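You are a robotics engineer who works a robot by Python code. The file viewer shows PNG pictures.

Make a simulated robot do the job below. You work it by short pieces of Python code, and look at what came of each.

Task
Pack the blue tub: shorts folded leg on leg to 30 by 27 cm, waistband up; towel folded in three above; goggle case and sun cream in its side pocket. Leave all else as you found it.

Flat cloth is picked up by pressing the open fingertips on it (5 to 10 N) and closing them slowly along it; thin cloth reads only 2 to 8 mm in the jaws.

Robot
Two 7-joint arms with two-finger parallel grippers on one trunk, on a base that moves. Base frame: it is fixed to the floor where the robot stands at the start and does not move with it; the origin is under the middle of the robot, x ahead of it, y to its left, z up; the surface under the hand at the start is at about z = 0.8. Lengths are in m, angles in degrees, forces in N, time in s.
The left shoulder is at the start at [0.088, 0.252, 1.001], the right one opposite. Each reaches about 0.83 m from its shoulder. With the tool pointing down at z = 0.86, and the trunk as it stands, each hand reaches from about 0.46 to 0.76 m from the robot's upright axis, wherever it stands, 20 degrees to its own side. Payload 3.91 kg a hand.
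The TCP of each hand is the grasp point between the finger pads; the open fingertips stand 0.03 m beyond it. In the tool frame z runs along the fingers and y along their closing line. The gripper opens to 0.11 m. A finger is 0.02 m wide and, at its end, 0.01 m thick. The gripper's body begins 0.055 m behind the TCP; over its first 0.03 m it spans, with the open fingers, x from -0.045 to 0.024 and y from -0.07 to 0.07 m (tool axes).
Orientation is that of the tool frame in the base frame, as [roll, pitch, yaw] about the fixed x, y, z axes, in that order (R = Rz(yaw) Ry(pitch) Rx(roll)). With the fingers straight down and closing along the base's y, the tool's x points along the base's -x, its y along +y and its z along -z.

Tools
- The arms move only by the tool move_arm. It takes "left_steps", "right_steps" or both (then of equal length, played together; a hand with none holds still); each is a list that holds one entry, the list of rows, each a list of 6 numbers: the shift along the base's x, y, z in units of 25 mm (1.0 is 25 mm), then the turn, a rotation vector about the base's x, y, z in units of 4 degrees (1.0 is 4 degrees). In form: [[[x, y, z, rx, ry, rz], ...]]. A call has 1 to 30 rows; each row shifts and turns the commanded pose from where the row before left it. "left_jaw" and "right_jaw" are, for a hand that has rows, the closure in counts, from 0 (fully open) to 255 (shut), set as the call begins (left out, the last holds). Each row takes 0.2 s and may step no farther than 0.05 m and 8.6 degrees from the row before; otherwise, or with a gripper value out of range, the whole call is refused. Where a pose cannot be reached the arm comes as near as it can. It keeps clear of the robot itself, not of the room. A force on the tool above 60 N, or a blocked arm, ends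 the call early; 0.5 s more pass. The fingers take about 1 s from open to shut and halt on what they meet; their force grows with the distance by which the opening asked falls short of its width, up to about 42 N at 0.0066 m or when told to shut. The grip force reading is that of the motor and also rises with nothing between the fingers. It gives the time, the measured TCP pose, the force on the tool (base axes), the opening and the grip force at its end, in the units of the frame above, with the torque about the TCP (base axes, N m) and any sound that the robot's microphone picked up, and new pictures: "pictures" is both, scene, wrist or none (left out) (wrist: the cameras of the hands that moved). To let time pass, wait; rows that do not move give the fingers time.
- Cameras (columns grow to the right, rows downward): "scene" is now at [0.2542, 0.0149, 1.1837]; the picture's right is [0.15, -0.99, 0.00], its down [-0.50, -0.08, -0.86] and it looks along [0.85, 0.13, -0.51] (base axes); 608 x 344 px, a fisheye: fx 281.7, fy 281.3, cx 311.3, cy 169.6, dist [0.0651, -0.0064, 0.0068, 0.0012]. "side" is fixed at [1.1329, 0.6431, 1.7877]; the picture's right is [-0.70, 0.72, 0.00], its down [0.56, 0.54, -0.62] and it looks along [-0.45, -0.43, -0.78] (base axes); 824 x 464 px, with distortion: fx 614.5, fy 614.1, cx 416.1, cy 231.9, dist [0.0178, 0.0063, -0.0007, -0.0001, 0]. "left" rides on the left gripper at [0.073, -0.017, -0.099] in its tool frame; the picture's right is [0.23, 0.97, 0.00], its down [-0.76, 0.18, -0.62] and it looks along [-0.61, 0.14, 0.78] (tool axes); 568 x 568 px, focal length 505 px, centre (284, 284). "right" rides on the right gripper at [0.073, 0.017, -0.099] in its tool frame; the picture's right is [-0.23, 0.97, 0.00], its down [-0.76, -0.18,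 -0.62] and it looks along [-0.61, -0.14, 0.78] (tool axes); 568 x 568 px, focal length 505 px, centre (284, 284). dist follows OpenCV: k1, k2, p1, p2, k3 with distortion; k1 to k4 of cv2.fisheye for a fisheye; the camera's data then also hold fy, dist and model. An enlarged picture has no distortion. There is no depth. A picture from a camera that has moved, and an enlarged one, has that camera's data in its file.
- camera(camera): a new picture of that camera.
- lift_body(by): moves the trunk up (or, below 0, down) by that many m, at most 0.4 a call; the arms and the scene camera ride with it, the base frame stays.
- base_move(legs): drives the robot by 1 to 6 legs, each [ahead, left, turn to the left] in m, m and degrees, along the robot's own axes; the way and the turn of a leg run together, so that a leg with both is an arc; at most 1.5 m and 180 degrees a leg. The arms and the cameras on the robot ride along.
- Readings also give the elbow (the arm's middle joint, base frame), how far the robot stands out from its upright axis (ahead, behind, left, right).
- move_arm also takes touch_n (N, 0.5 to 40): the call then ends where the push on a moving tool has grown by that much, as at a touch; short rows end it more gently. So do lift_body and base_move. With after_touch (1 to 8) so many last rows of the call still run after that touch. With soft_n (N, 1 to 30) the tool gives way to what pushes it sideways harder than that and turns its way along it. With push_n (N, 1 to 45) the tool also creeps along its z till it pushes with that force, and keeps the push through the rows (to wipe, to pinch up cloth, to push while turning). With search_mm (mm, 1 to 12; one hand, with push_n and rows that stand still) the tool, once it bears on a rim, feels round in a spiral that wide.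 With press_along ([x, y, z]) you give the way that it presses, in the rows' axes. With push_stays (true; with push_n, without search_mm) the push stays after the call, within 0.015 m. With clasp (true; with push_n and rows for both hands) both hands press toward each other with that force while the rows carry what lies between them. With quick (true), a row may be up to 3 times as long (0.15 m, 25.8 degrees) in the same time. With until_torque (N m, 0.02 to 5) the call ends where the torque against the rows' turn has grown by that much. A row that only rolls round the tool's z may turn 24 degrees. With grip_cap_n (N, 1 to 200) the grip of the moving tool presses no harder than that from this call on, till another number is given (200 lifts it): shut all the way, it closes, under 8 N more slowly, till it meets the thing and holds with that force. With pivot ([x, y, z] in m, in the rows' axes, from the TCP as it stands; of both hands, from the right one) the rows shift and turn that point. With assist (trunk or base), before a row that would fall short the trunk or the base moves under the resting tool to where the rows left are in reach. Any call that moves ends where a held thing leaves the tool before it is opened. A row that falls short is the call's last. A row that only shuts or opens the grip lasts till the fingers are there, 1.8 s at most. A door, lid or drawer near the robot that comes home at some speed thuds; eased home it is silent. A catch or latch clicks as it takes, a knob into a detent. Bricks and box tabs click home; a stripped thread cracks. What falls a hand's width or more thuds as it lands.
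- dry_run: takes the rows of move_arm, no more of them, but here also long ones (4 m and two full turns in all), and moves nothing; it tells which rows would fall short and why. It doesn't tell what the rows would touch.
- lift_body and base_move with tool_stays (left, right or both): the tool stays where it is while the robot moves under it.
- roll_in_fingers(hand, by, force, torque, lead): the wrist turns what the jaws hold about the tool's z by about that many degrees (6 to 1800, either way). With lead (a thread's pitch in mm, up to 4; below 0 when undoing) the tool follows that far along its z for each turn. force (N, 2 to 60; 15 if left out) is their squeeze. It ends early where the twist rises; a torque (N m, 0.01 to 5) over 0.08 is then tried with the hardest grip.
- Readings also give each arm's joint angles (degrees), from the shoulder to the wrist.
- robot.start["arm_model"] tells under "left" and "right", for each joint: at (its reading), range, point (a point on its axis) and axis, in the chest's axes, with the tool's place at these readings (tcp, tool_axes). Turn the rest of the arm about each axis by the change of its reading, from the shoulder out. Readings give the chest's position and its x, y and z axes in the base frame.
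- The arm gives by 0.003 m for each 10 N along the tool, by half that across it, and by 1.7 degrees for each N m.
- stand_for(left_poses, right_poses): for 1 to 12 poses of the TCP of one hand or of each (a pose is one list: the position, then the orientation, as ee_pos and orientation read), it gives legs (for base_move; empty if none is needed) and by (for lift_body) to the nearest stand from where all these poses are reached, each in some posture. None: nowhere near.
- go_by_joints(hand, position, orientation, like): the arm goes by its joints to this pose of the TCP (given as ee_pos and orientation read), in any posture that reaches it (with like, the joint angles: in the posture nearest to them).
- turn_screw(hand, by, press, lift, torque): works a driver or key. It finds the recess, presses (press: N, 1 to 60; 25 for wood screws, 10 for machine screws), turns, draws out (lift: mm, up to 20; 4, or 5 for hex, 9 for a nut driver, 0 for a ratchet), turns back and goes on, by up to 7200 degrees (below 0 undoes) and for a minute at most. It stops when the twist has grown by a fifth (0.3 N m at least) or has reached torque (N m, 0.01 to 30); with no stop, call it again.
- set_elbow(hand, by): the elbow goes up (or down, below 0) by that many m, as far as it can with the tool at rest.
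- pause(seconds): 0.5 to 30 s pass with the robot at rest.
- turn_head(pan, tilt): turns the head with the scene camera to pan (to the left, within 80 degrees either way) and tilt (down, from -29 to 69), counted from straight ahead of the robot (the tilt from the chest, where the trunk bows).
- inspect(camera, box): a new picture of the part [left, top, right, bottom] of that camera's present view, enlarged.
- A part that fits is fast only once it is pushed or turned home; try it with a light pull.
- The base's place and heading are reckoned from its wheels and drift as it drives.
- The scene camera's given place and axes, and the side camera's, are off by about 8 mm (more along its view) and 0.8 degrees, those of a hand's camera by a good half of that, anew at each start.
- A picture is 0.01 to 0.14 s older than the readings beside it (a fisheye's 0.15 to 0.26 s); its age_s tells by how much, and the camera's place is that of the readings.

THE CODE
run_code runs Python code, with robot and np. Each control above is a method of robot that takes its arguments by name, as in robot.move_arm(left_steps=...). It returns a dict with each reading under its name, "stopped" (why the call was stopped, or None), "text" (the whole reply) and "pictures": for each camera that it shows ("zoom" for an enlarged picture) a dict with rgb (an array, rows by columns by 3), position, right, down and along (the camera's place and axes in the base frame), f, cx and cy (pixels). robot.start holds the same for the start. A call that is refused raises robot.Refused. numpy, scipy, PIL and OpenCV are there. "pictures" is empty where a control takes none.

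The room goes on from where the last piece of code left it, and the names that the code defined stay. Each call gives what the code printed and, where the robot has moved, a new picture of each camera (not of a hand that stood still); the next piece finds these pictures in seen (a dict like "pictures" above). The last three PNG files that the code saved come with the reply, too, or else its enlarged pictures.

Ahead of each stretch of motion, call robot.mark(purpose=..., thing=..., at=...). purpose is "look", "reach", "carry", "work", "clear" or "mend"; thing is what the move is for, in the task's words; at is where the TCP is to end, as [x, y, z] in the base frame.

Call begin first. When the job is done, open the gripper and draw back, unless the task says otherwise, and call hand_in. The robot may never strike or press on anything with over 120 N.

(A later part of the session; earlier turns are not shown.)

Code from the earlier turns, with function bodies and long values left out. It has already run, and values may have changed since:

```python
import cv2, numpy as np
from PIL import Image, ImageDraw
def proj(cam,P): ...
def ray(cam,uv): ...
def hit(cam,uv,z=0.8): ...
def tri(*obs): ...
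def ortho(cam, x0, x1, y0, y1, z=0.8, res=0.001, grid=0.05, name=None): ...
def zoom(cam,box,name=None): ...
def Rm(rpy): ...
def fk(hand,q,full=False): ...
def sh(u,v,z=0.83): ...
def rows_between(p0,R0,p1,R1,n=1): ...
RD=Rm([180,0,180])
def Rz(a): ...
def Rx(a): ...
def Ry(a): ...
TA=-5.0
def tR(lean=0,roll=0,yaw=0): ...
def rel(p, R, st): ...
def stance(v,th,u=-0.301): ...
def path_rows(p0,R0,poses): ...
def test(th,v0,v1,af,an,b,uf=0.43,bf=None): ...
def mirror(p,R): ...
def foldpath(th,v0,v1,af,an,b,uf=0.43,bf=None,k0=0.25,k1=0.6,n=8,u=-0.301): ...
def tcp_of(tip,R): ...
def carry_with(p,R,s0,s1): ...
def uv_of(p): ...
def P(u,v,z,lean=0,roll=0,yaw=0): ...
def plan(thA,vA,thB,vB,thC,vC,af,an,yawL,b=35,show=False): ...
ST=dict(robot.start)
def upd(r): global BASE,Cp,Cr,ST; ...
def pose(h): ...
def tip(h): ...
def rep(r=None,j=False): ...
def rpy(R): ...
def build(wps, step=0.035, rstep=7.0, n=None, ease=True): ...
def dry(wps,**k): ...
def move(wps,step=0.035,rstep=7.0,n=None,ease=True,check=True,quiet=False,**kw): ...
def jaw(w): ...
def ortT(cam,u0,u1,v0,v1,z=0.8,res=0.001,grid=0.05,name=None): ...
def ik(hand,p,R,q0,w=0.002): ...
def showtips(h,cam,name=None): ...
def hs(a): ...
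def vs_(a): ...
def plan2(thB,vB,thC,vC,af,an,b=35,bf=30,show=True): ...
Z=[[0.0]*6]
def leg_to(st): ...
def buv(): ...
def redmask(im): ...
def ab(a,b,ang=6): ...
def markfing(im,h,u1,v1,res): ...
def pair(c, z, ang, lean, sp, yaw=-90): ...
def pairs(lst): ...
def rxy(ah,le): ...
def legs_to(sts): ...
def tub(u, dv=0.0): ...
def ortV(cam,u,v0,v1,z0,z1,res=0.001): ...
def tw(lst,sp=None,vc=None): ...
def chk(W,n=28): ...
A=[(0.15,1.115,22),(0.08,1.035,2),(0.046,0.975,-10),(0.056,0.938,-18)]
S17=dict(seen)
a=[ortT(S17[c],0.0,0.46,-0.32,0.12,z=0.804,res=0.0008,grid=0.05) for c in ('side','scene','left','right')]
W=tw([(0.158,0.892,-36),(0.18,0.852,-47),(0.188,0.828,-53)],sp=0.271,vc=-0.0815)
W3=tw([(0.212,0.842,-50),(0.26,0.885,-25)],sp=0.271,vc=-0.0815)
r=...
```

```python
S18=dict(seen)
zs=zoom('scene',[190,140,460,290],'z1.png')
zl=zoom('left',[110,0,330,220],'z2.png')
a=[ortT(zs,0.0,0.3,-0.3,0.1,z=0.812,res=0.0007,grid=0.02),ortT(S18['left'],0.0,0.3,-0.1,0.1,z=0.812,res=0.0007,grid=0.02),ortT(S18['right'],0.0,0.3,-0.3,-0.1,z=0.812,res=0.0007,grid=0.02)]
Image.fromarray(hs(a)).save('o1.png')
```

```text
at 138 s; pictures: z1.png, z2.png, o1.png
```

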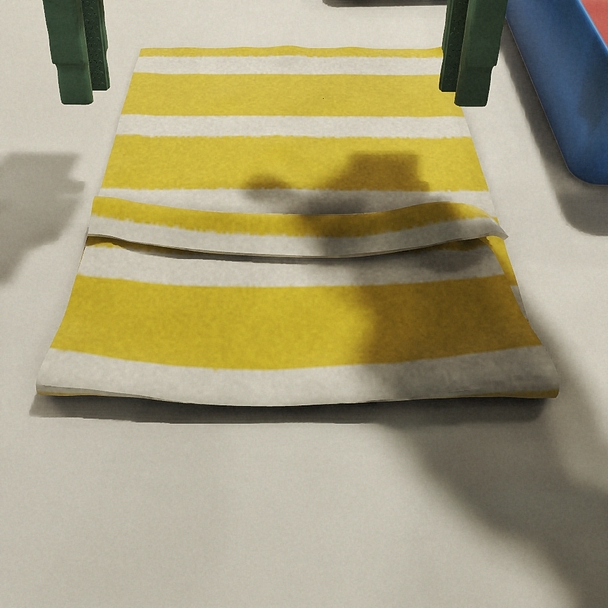

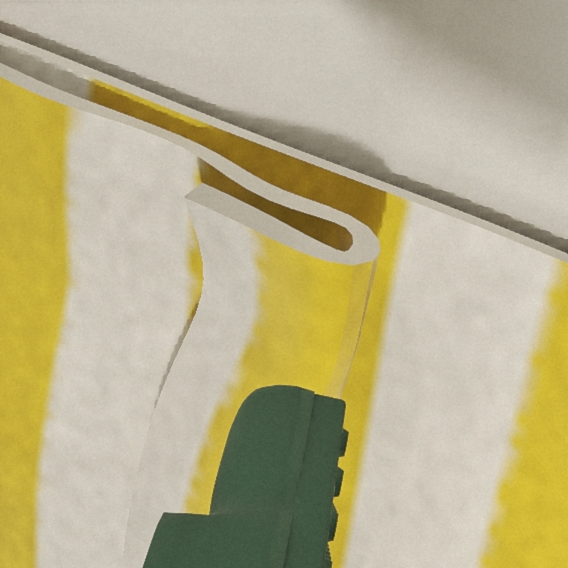

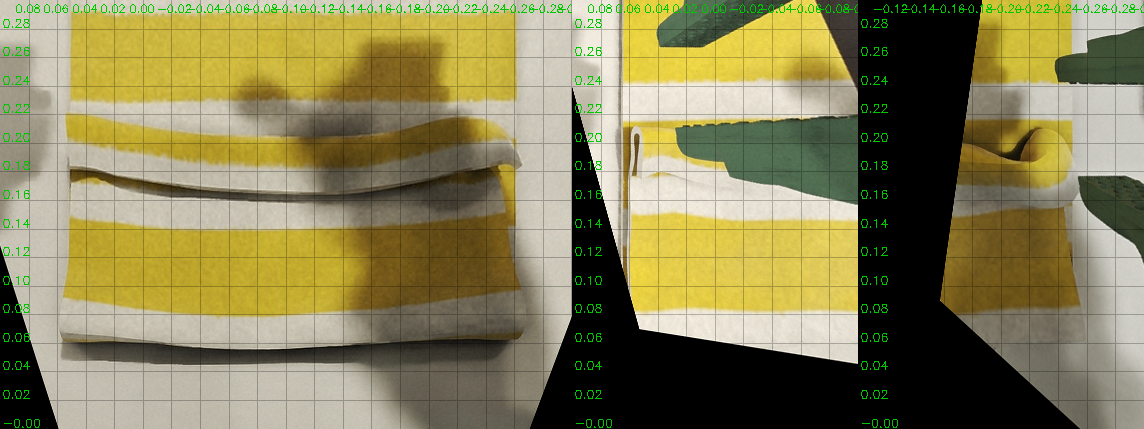

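```python
p,res=tri((zl,(186,196)),(zs,(87,235)));print('lip L top',uv_of(p),res)
def planehit(cam,uv,v):
    d=ray(cam,uv); a=np.radians(TA); n=np.array([-np.sin(a),np.cos(a),0]); p0=sh(0,v,0)
    return uv_of(cam['position']+d*((p0-cam['position'])@n)/(d@n)).round(4)
print(uv_of(S18['left']['position']))
for n,uv in dict(bottom_top=(400,200),flap_top_before=(100,113),flap_top_at_lip=(195,158),lip_top=(186,196),lip_under=(200,183),crease=(378,245)).items():
    print(n,[planehit(zl,uv,v) for v in (0.061,0.058)])
zr=zoom('right',[100,0,320,220],'z1.png')
zd=zoom('side',[430,195,530,290],'z2.png')
ze=zoom('scene',[350,155,450,215],'z3.png')
```

```text
lip L top [0.17848612 0.05155226 0.816     ] [0.002 0.002]
[0.29978353 0.12801499 1.0092    ]
bottom_top [array([0.2099, 0.061 , 0.8023]), array([0.2058, 0.058 , 0.7931])]
flap_top_before [array([0.1597, 0.061 , 0.8161]), array([0.1534, 0.058 , 0.8075])]
flap_top_at_lip [array([0.1807, 0.061 , 0.8195]), array([0.1754, 0.058 , 0.811 ])]
lip_top [array([0.1902, 0.061 , 0.836 ]), array([0.1853, 0.058 , 0.8282])]
lip_under [array([0.188 , 0.061 , 0.8289]), array([0.183 , 0.058 , 0.8208])]
crease [array([0.2178, 0.061 , 0.8254]), array([0.2141, 0.058 , 0.8172])]
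at 138 s; pictures: z1.png, z2.png, z3.png
```

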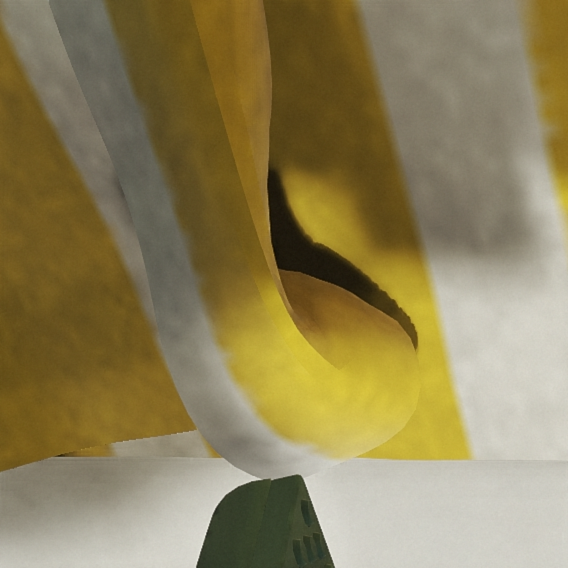

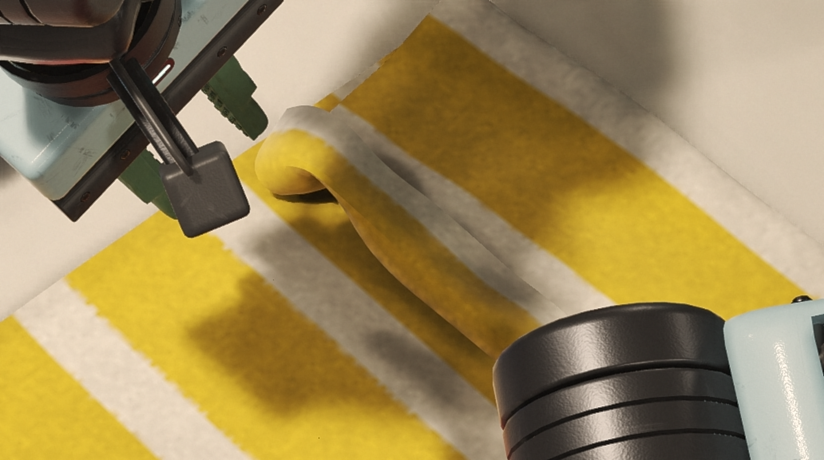

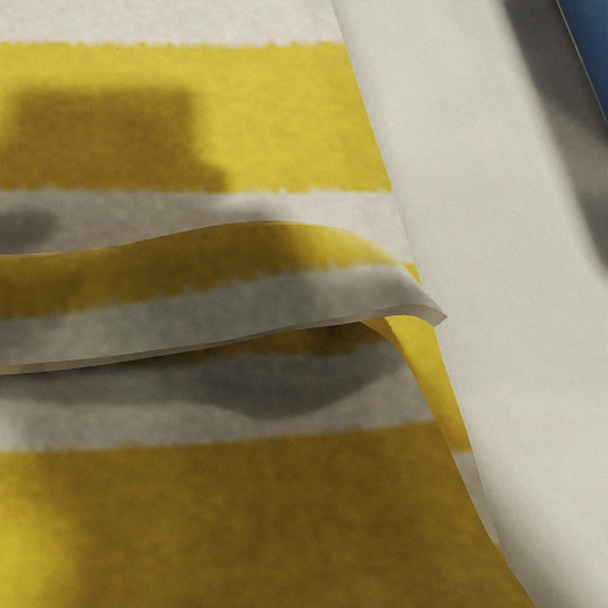

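```python
def FP(u,v,z,lean,w):
    R=Rz(TA)@Ry(-lean)@Rz(-90)@RD
    return tcp_of(sh(u,v,z)+R[:,1]*w/2,R),R
w=0.06
F=[(0.165,0.865,15),(0.143,0.832,33),(0.150,0.8145,35),(0.168,0.8145,35),(0.186,0.8145,35),(0.197,0.822,22),(0.213,0.826,10),(0.228,0.815,8),(0.247,0.8125,8),(0.275,0.85,8)]
W={'left':[FP(u,0.028,z,le,w) for u,z,le in F],'right':[FP(u-0.003,-0.203,z+0.001,le,w) for u,z,le in F]}
print(chk(W))
robot.mark(purpose='mend',thing='towel: turn the curled hem flat',at=list(W['right'][-2][0]))
W1={h:W[h][:3] for h in W}; W2={h:W[h][3:] for h in W}
r=move(W1,step=0.02,rstep=8,left_jaw=jaw(w),right_jaw=jaw(w))
```

```text
every row is in reach
   left joints allow a turn about the tool's z of : [200.0, -180.0]
   right joints allow a turn about the tool's z of : [180.0, -200.0]
t 140.3 base [0.0301, 0.3363, -4.5] chest [0.0963, 0.3321, 1.0144]
  left tcp [0.4976, 0.4147, 0.8567] [145.1, -0.1, 85.1] tip uv [0.174  0.0275 0.8321] F [-0.9, -0.5, 2.1] w 0.0601 g 0.1 
  right tcp [0.4744, 0.1862, 0.8577] [145.1, -0.3, 85.2] tip uv [ 0.1708 -0.202   0.8331] F [-0.6, 0.0, -0.4] w 0.0597 g 0.1
at 140 s; pictures: scene, right, left, side
```

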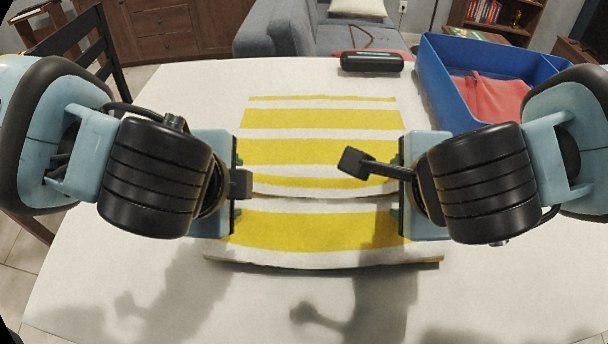

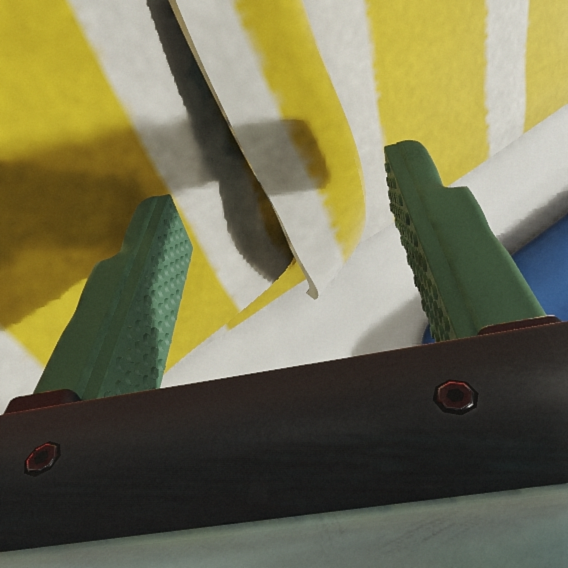

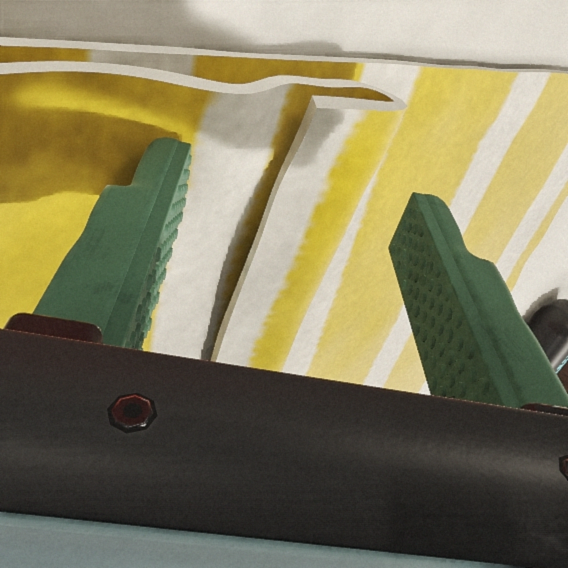

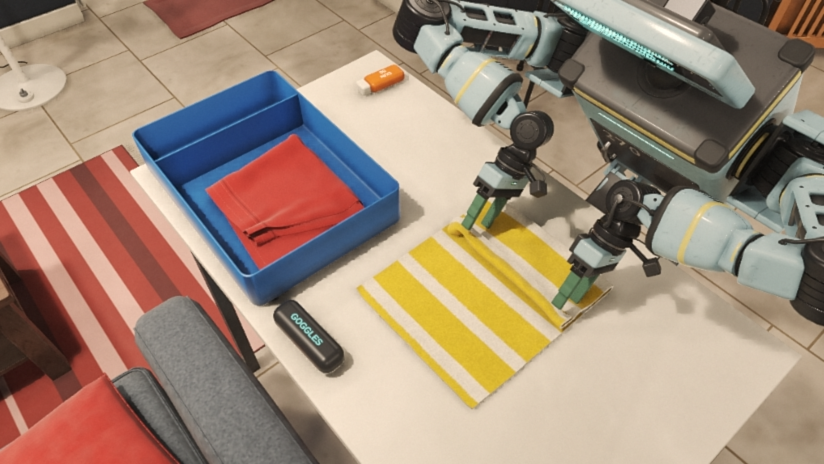

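```python
F2=[(0.158,0.8145,35)]+F[3:]
W2={'left':[FP(u,0.028,z+0.003,le,w) for u,z,le in F2],'right':[FP(u-0.003,-0.203,z+0.001,le,w) for u,z,le in F2]}
r=move(W2,step=0.011,rstep=5)
```

```text
left joints allow a turn about the tool's z of : [140.0, -220.0]
   right joints allow a turn about the tool's z of : [220.0, -140.0]
t 144.3 base [0.0301, 0.3363, -4.5] chest [0.0966, 0.3322, 1.0147]
  left tcp [0.6407, 0.4036, 0.8858] [171.8, 0.3, 84.7] tip uv [0.3046 0.0287 0.8561] F [0.4, -0.1, -0.1] w 0.0601 g 0.0 
  right tcp [0.6178, 0.1731, 0.8845] [171.8, 0.4, 84.9] tip uv [ 0.3019 -0.2029  0.8548] F [-0.2, 0.0, 0.0] w 0.0597 g 0.0
at 145 s; pictures: scene, right, left, side
```

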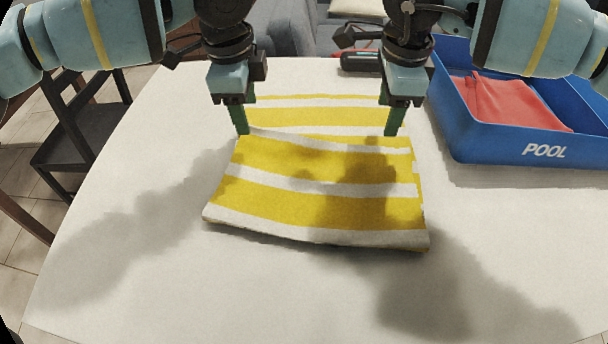

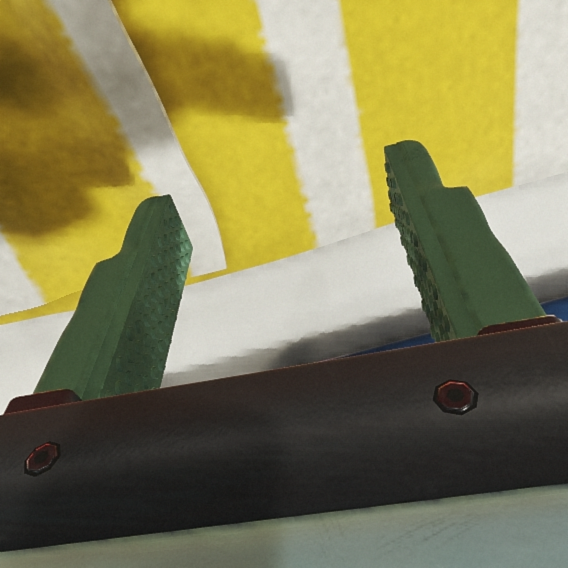

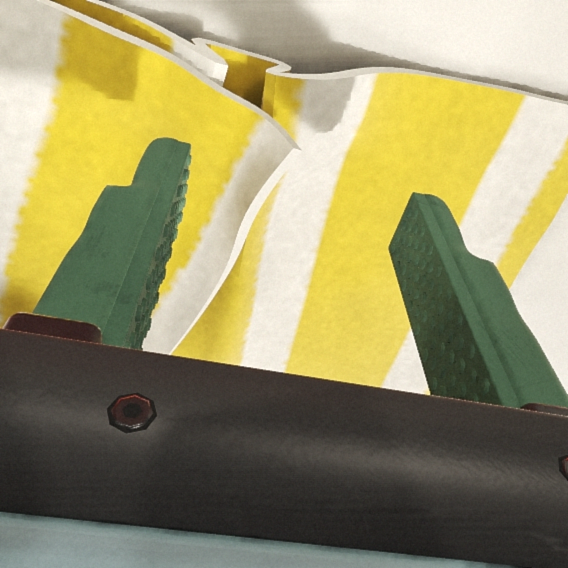

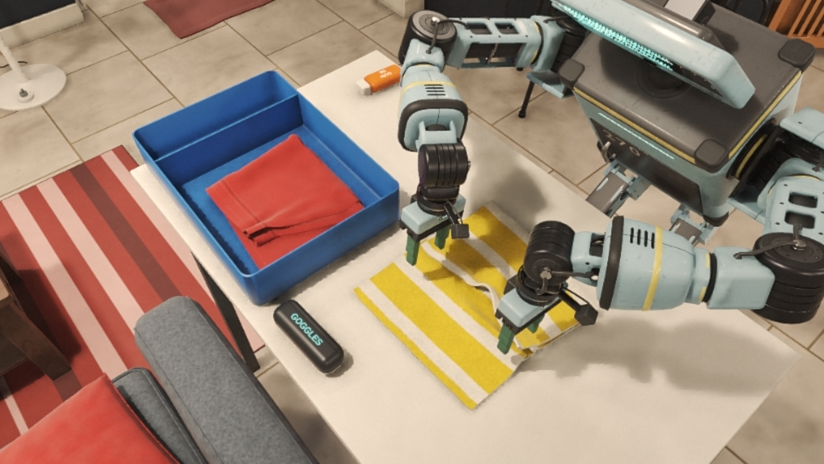

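```python
S19=dict(seen)
zs=zoom('scene',[190,85,450,265],'z1.png')
zd=zoom('side',[345,195,615,415],'z2.png')
a=[ortT(zs,0.04,0.48,-0.3,0.12,z=0.808,res=0.0008,grid=0.05),ortT(S19['left'],0.04,0.48,-0.15,0.12,z=0.808,res=0.0008,grid=0.05),ortT(S19['right'],0.04,0.48,-0.3,-0.1,z=0.808,res=0.0008,grid=0.05)]
Image.fromarray(hs(a)).save('o1.png')
```

```text
at 145 s; pictures: z1.png, z2.png, o1.png
```

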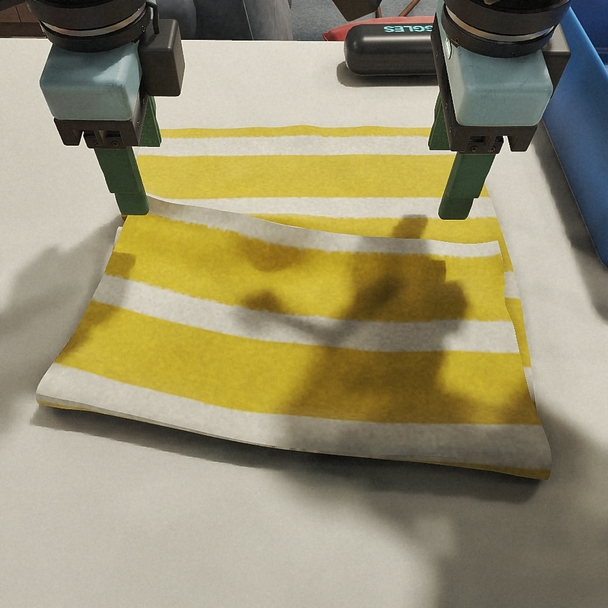

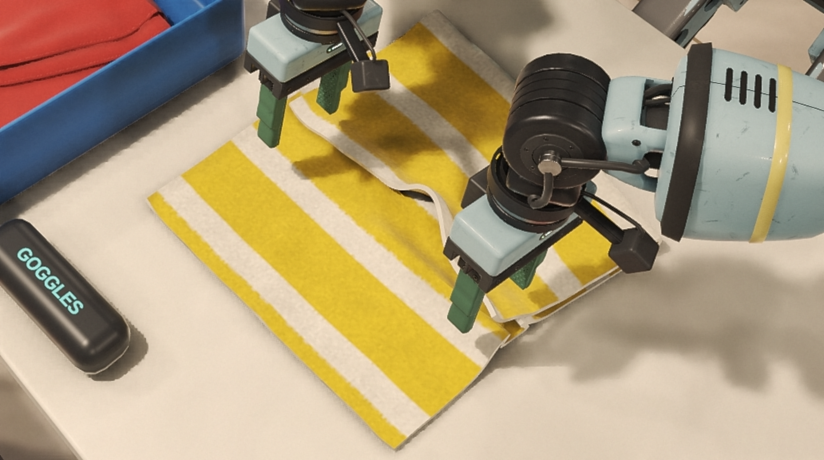

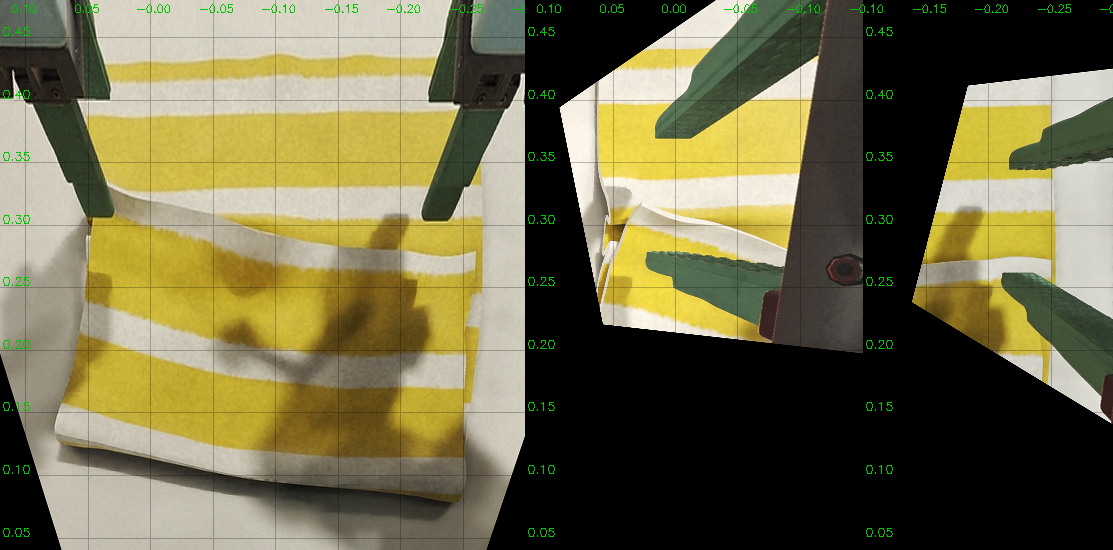

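```python
robot.mark(purpose='mend',thing='towel: draw the pleat out',at=list(P(0.10,0.02,0.808,0,0,-90)[0]))
W={'left':[P(0.22,0.03,0.855,0,0,-96),P(0.19,0.03,0.822,0,0,-97.5)],'right':[P(0.19,-0.204,0.855,0,0,-96),P(0.155,-0.204,0.822,0,0,-97.5)]}
r=move(W,step=0.022,quiet=True)
r=upd(robot.move_arm(left_steps=[Z*7],right_steps=[Z*7],push_n=3.5)); rep(r)
zl_,zr_=tip('left')[2],tip('right')[2]
W={'left':[P(0.10,0.023,zl_,0,0,-90)],'right':[P(0.096,-0.214,zr_,0,0,-90)]}
r=move(W,step=0.011,push_n=3.5)
```

```text
left_mean force : [0.42, -0.25, -0.03]
   right_mean force : [-0.04, -0.11, 0.14]
   left joints allow a turn about the tool's z of : [140.0, -210.0]
   right joints allow a turn about the tool's z of : [180.0, -170.0]
t 148.8 base [0.0301, 0.3363, -4.5] chest [0.0967, 0.3321, 1.0142]
  left tcp [0.5315, 0.4137, 0.8421] [-180.0, -0.1, 77.8] tip uv [0.1907 0.0295 0.8121] F [0.5, 0.0, 0.5] w 0.0601 g 0.5 
  right tcp [0.4761, 0.1834, 0.843] [-179.9, -0.3, 77.6] tip uv [ 0.1555 -0.2047  0.813 ] F [0.2, 0.0, 0.1] w 0.0597 g 0.1 
   left joints allow a turn about the tool's z of : [170.0, -180.0]
   right joints allow a turn about the tool's z of : [180.0, -170.0]
t 151.2 base [0.0301, 0.3363, -4.5] chest [0.0965, 0.3321, 1.0142]
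  left tcp [0.4406, 0.4153, 0.8394] [179.7, 0.0, 84.8] tip uv [0.1001 0.0231 0.8094] F [1.9, 0.2, 3.7] w 0.0601 g 0.1 
  right tcp [0.4157, 0.1803, 0.8383] [179.6, 0.2, 84.8] tip uv [ 0.0959 -0.2133  0.8083] F [1.3, -0.4, 2.9] w 0.0597 g 0.2
at 151 s; pictures: scene, right, left, side
```

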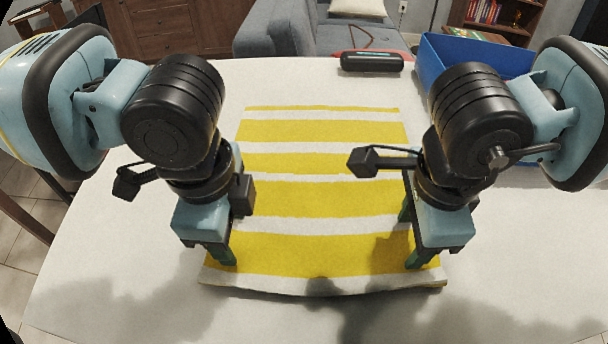

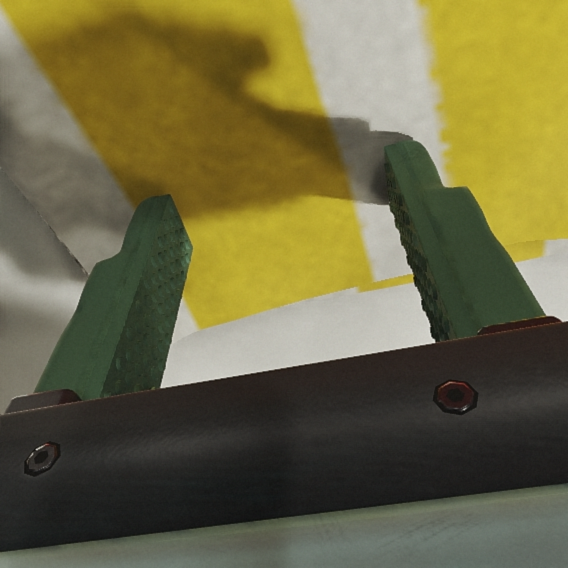

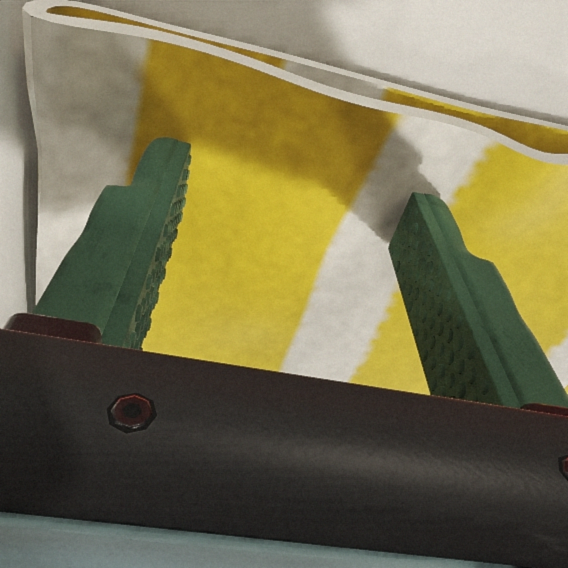

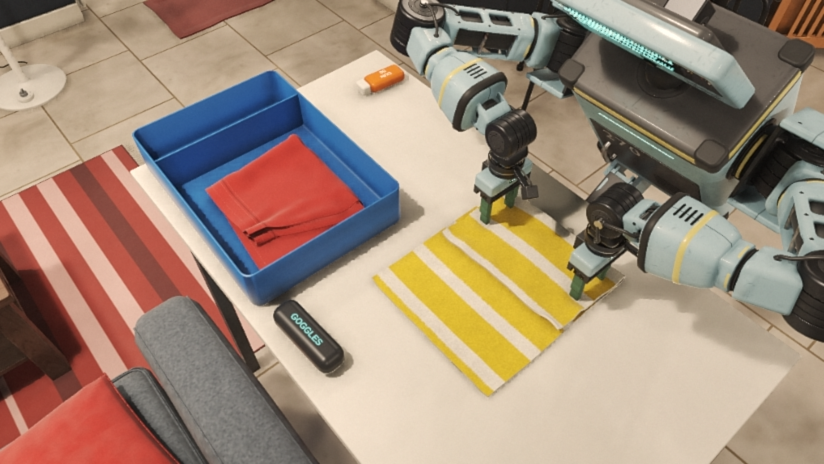

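```python
rep(None,True)
S20={c:robot.camera(camera=c)['pictures'][c] for c in ('scene','side','left','right')}
zd=zoom('side',[360,190,630,410],'z2.png')
a=[ortT(zd,-0.02,0.44,-0.32,0.12,z=0.805,res=0.0008,grid=0.05),ortT(S20['scene'],-0.02,0.44,-0.32,0.12,z=0.805,res=0.0008,grid=0.05)]
Image.fromarray(hs(a)).save('o1.png')
a=[ortT(S20['left'],-0.02,0.22,-0.08,0.10,z=0.81,res=0.0005,grid=0.02),ortT(S20['right'],-0.02,0.22,-0.30,-0.12,z=0.81,res=0.0005,grid=0.02)]
Image.fromarray(hs(a)).save('o2.png')
```

```text
t 151.2 base [0.0301, 0.3363, -4.5] chest [0.0965, 0.3321, 1.0142]
  left tcp [0.4406, 0.4153, 0.8394] [179.7, 0.0, 84.8] tip uv [0.1001 0.0231 0.8094] F [1.9, 0.2, 3.7] w 0.0601 g 0.1 [143.6, 33.4, -104.2, 124.7, 99.9, -78.2, -2.2]
  right tcp [0.4157, 0.1803, 0.8383] [179.6, 0.2, 84.8] tip uv [ 0.0959 -0.2133  0.8083] F [1.3, -0.4, 2.9] w 0.0597 g 0.2 [143.5, 36.6, -104.2, 127.5, -80.9, 78.9, -1.0]
at 151 s; pictures: z2.png, o1.png, o2.png
```

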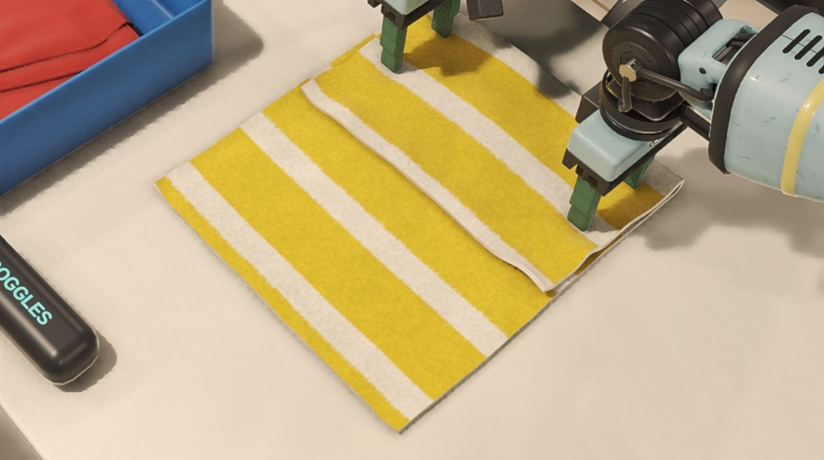

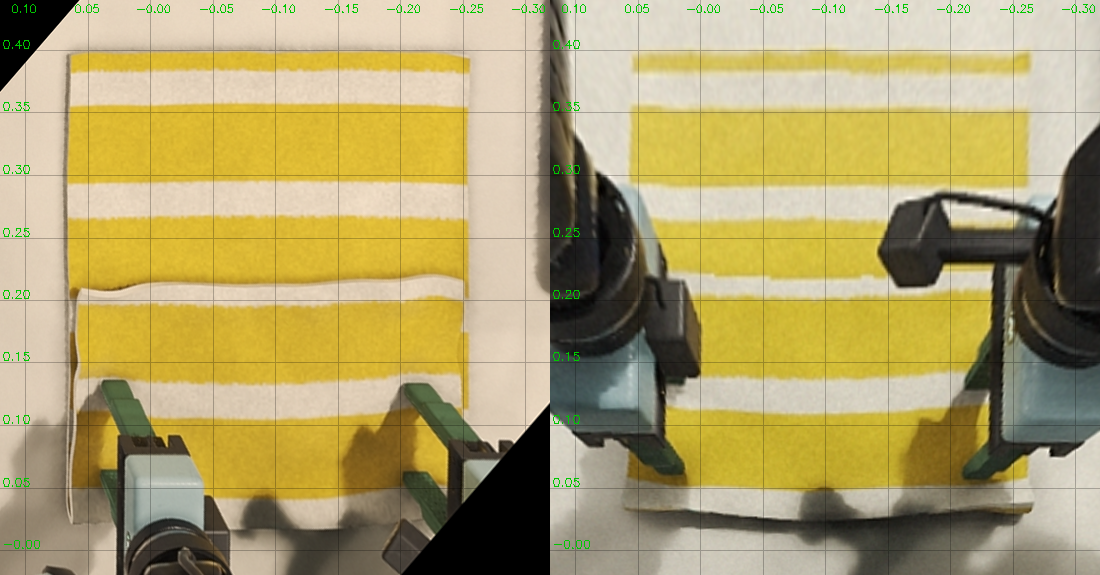

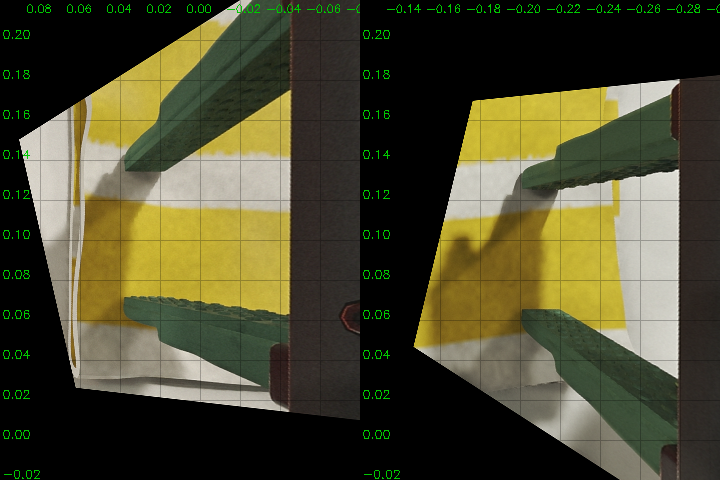

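```python
W={'left':[P(0.11,0.025,0.845,0,0,-90),P(0.26,0.038,0.865,0,0,-90),P(0.385,0.044,0.835,0,0,-90)],
   'right':[P(0.106,-0.215,0.845,0,0,-90),P(0.26,-0.23,0.865,0,0,-90),P(0.385,-0.236,0.835,0,0,-90)]}
print(dry({h:W[h]+[P(0.395,v,0.80,0,0,-90)] for h,v in (('left',0.044),('right',-0.236))}))
robot.mark(purpose='reach',thing='towel: far corners',at=list(P(0.39,-0.236,0.804,0,0,-90)[0]))
r=move({h:W[h][:1] for h in W},step=0.02,quiet=True)
r=move({h:W[h][1:] for h in W},step=0.035,left_jaw=jaw(0.032),right_jaw=jaw(0.032))
S21={c:robot.camera(camera=c)['pictures'][c] for c in ('left','right')}
a=[markfing(ortT(S21['left'],0.33,0.45,-0.03,0.09,z=0.805,res=0.0003,grid=0.02),'left',0.45,0.09,0.0003),markfing(ortT(S21['right'],0.33,0.45,-0.30,-0.18,z=0.805,res=0.0003,grid=0.02),'right',0.45,-0.18,0.0003)]
Image.fromarray(hs(a)).save('o1.png')
```

```text
every row is in reach
   left joints allow a turn about the tool's z of : [110.0, -230.0]
   right joints allow a turn about the tool's z of : [230.0, -110.0]
t 154.5 base [0.0301, 0.3363, -4.5] chest [0.0969, 0.3324, 1.0128]
  left tcp [0.7264, 0.4107, 0.8646] [-179.9, -0.1, 84.8] tip uv [0.385  0.0435 0.8346] F [0.1, -0.2, -0.2] w 0.032 g 0.1 
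  right tcp [0.7022, 0.1324, 0.8639] [-179.7, -0.1, 85.4] tip uv [ 0.3851 -0.2359  0.8339] F [0.1, -0.4, -0.1] w 0.0317 g 0.1
at 154 s; pictures: scene, right, left, side, o1.png
```

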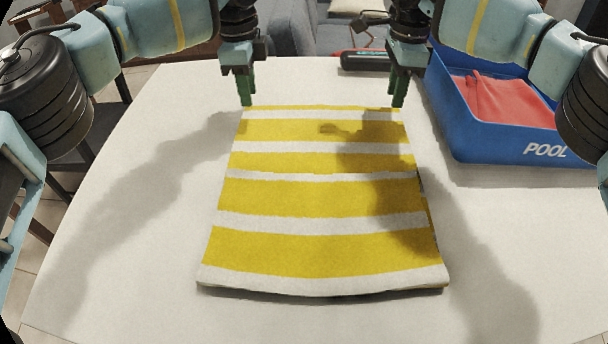

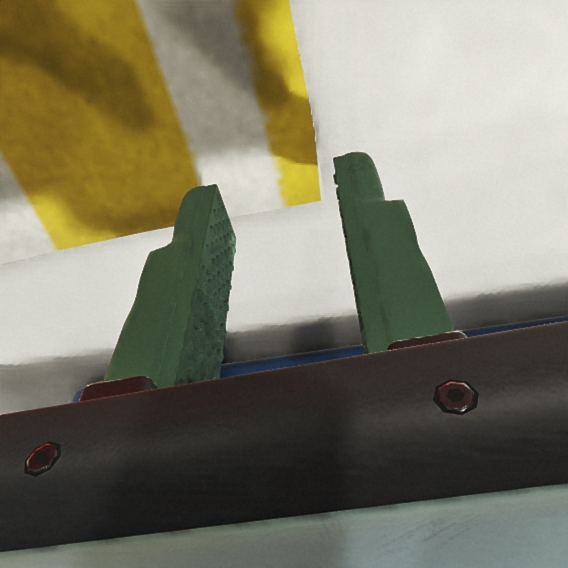

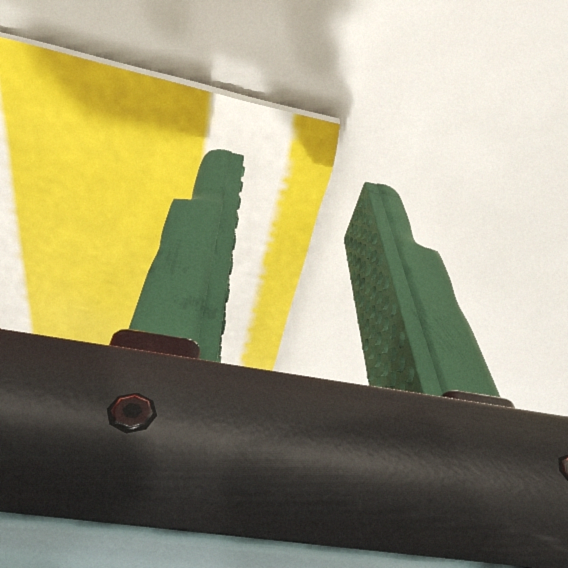

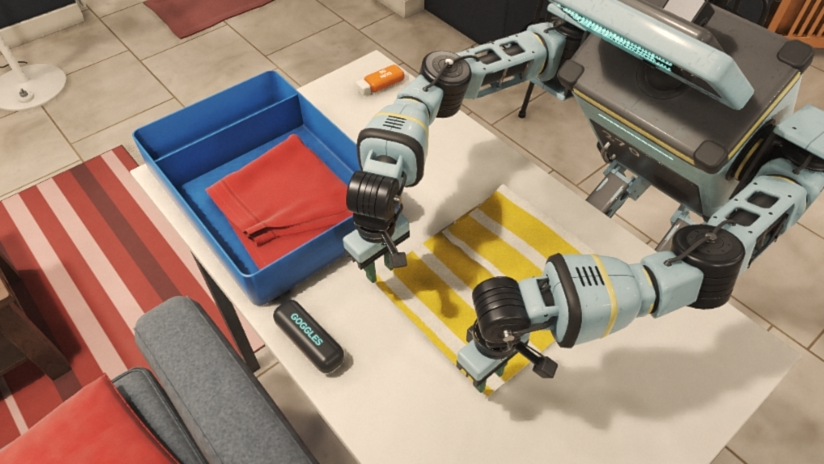

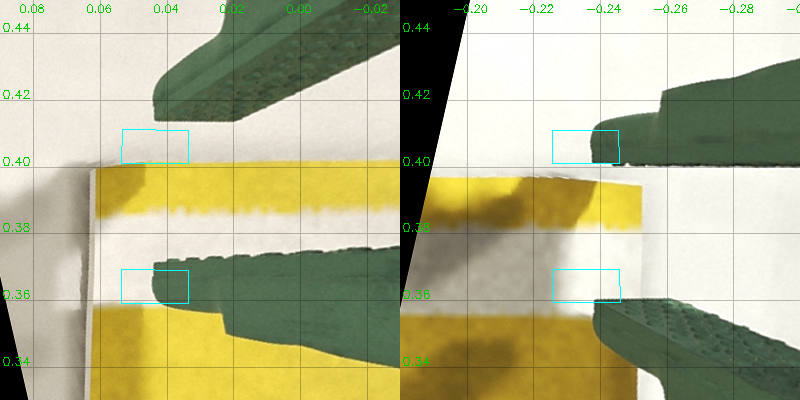

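```python
r=move({'left':[P(0.390,0.045,0.813,-2.5,0,-90)],'right':[P(0.388,-0.236,0.812,-2.5,0,-90)]},step=0.012,quiet=True)
if r:
    r=upd(robot.move_arm(left_steps=[Z*9],right_steps=[Z*9],push_n=7,press_along=[0,0,-1])); rep(r)
    if ST['left_wrist_force'][2]>4 and ST['right_wrist_force'][2]>4:
        robot.mark(purpose='work',thing='towel: pinch the far hem',at=ST['right_ee_pos'])
        r=upd(robot.move_arm(left_steps=[Z*4],right_steps=[Z*4],push_n=7,press_along=[0,0,-1],left_jaw=255,right_jaw=255,grip_cap_n=7.5)); rep(r)
```

```text
left_mean force : [0.76, -0.38, 4.24]
   right_mean force : [0.73, 0.06, 3.91]
   left joints allow a turn about the tool's z of : [110.0, -230.0]
   right joints allow a turn about the tool's z of : [230.0, -110.0]
t 157.2 base [0.0301, 0.3363, -4.5] chest [0.0963, 0.3325, 1.0129]
  left tcp [0.7323, 0.4118, 0.8353] [-177.9, 0.1, 84.9] tip uv [0.3898 0.045  0.8053] F [0.3, -0.6, 6.9] w 0.032 g 0.0 
  right tcp [0.7061, 0.1321, 0.8333] [-177.9, -0.1, 84.8] tip uv [ 0.388  -0.2358  0.8033] F [1.2, 0.0, 6.7] w 0.0317 g 0.1 
   left_mean force : [-0.07, 0.13, 6.82]
   right_mean force : [0.03, 0.38, 6.88]
   left joints allow a turn about the tool's z of : [110.0, -230.0]
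   right joints allow a turn about the tool's z of : [230.0, -110.0]
t 159.4 base [0.0301, 0.3363, -4.5] chest [0.0961, 0.3326, 1.0129]
  left tcp [0.7319, 0.4119, 0.8355] [-177.6, 0.2, 84.8] tip uv [0.3892 0.045  0.8055] F [0.0, 0.2, 6.8] w 0.0172 g 4.9 
  right tcp [0.7063, 0.1323, 0.8335] [-177.4, 0.1, 84.5] tip uv [ 0.388  -0.2357  0.8035] F [-0.2, 0.6, 7.1] w 0.0149 g 6.4
at 159 s; pictures: scene, right, left, side
```

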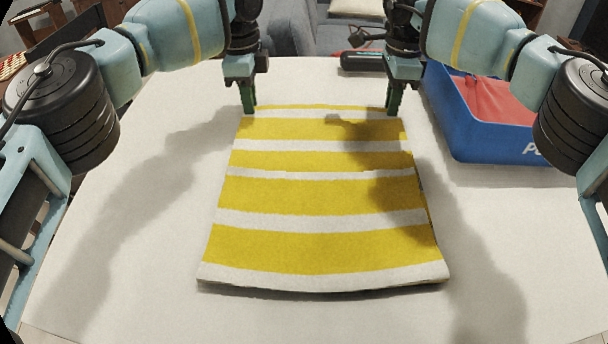

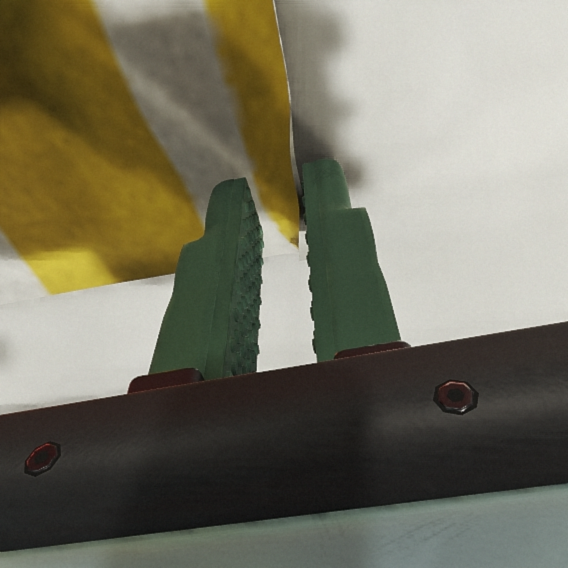

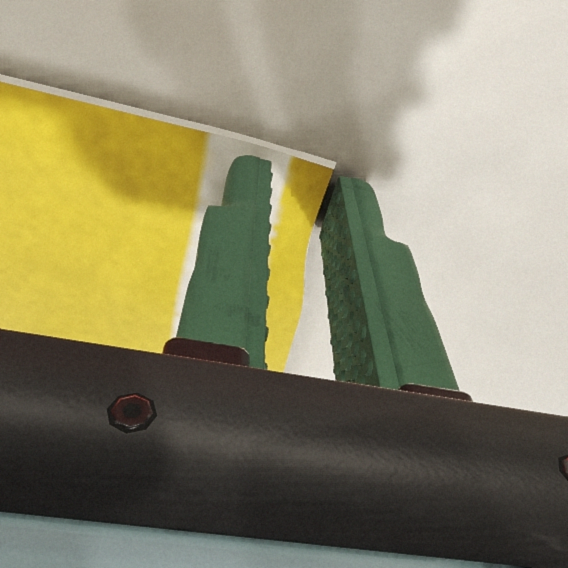

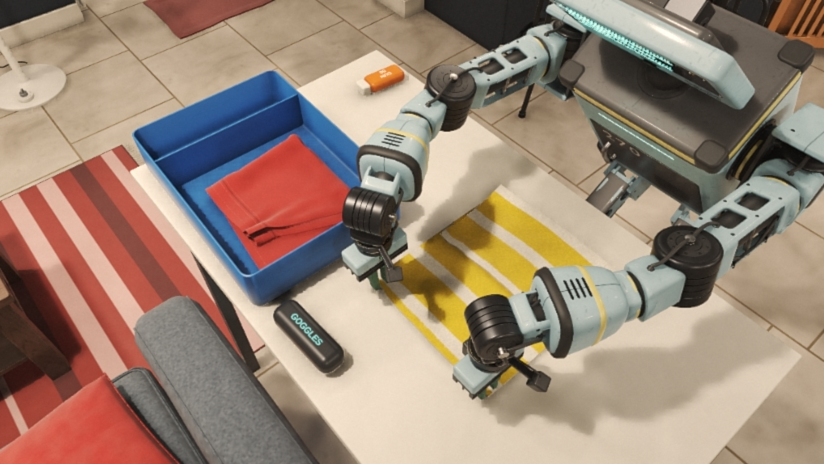

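```python
r=upd(robot.move_arm(left_steps=[Z*4],right_steps=[Z*4],push_n=7,press_along=[0,0,-1],left_jaw=255,right_jaw=255,grip_cap_n=30)); rep(r)
```

```text
left_mean force : [1.6, 0.4, 9.69]
   right_mean force : [-0.71, 1.06, 9.41]
   left joints allow a turn about the tool's z of : [110.0, -230.0]
   right joints allow a turn about the tool's z of : [230.0, -110.0]
t 161.1 base [0.0301, 0.3363, -4.5] chest [0.0956, 0.3325, 1.0129]
  left tcp [0.7324, 0.4128, 0.8385] [-177.9, -0.2, 85.0] tip uv [0.3898 0.0461 0.8085] F [1.8, 0.7, 9.9] w 0.0043 g 25.9 
  right tcp [0.705, 0.1334, 0.8365] [-177.5, -0.4, 84.9] tip uv [ 0.3866 -0.2345  0.8065] F [-1.1, 1.0, 10.0] w 0.0026 g 25.3
at 161 s; pictures: scene, right, left, side
```

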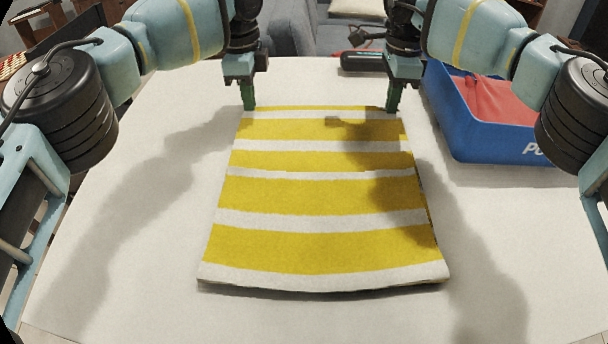

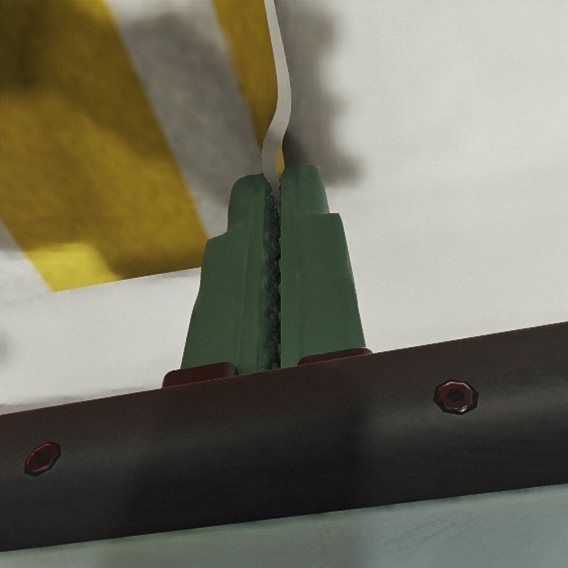

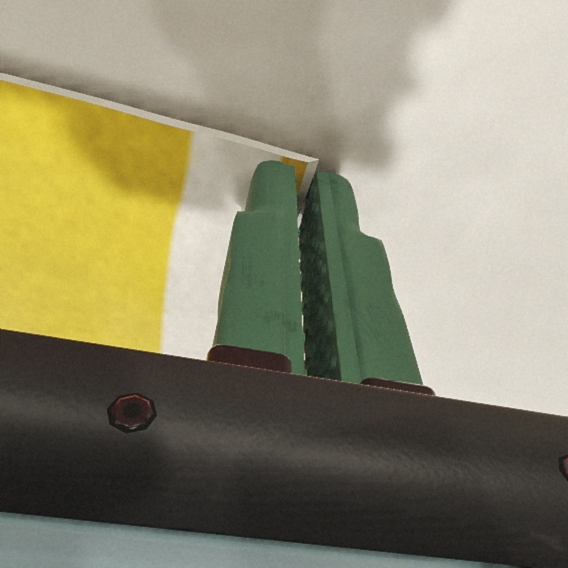

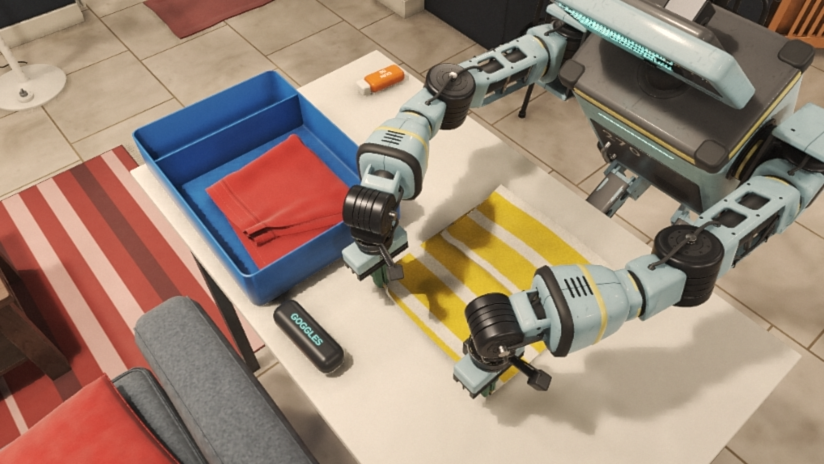

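```python
SP2=0.281; VC2=-0.0948
robot.mark(purpose='work',thing='towel: second fold',at=list(tw([(0.06,0.83,50)],sp=SP2,vc=VC2)['right'][0][0]))
r=move(tw([(0.384,0.838,2),(0.352,0.895,12),(0.298,0.94,24)],sp=SP2,vc=VC2),step=0.017,rstep=5,left_jaw=255,right_jaw=255,grip_cap_n=30)
```

```text
left joints allow a turn about the tool's z of : [140.0, -190.0]
   right joints allow a turn about the tool's z of : [190.0, -140.0]
t 163.9 base [0.0301, 0.3363, -4.5] chest [0.0969, 0.3324, 1.0134]
  left tcp [0.6274, 0.4207, 0.9616] [156.1, 0.2, 85.1] tip uv [0.2977 0.0447 0.9342] F [-0.1, -0.8, -0.4] w 0.0026 g 21.7 
  right tcp [0.6039, 0.1403, 0.961] [155.9, 0.0, 84.9] tip uv [ 0.2989 -0.2366  0.9336] F [-0.2, 0.4, -0.4] w 0.0026 g 24.8
at 164 s; pictures: scene, right, left, side
```

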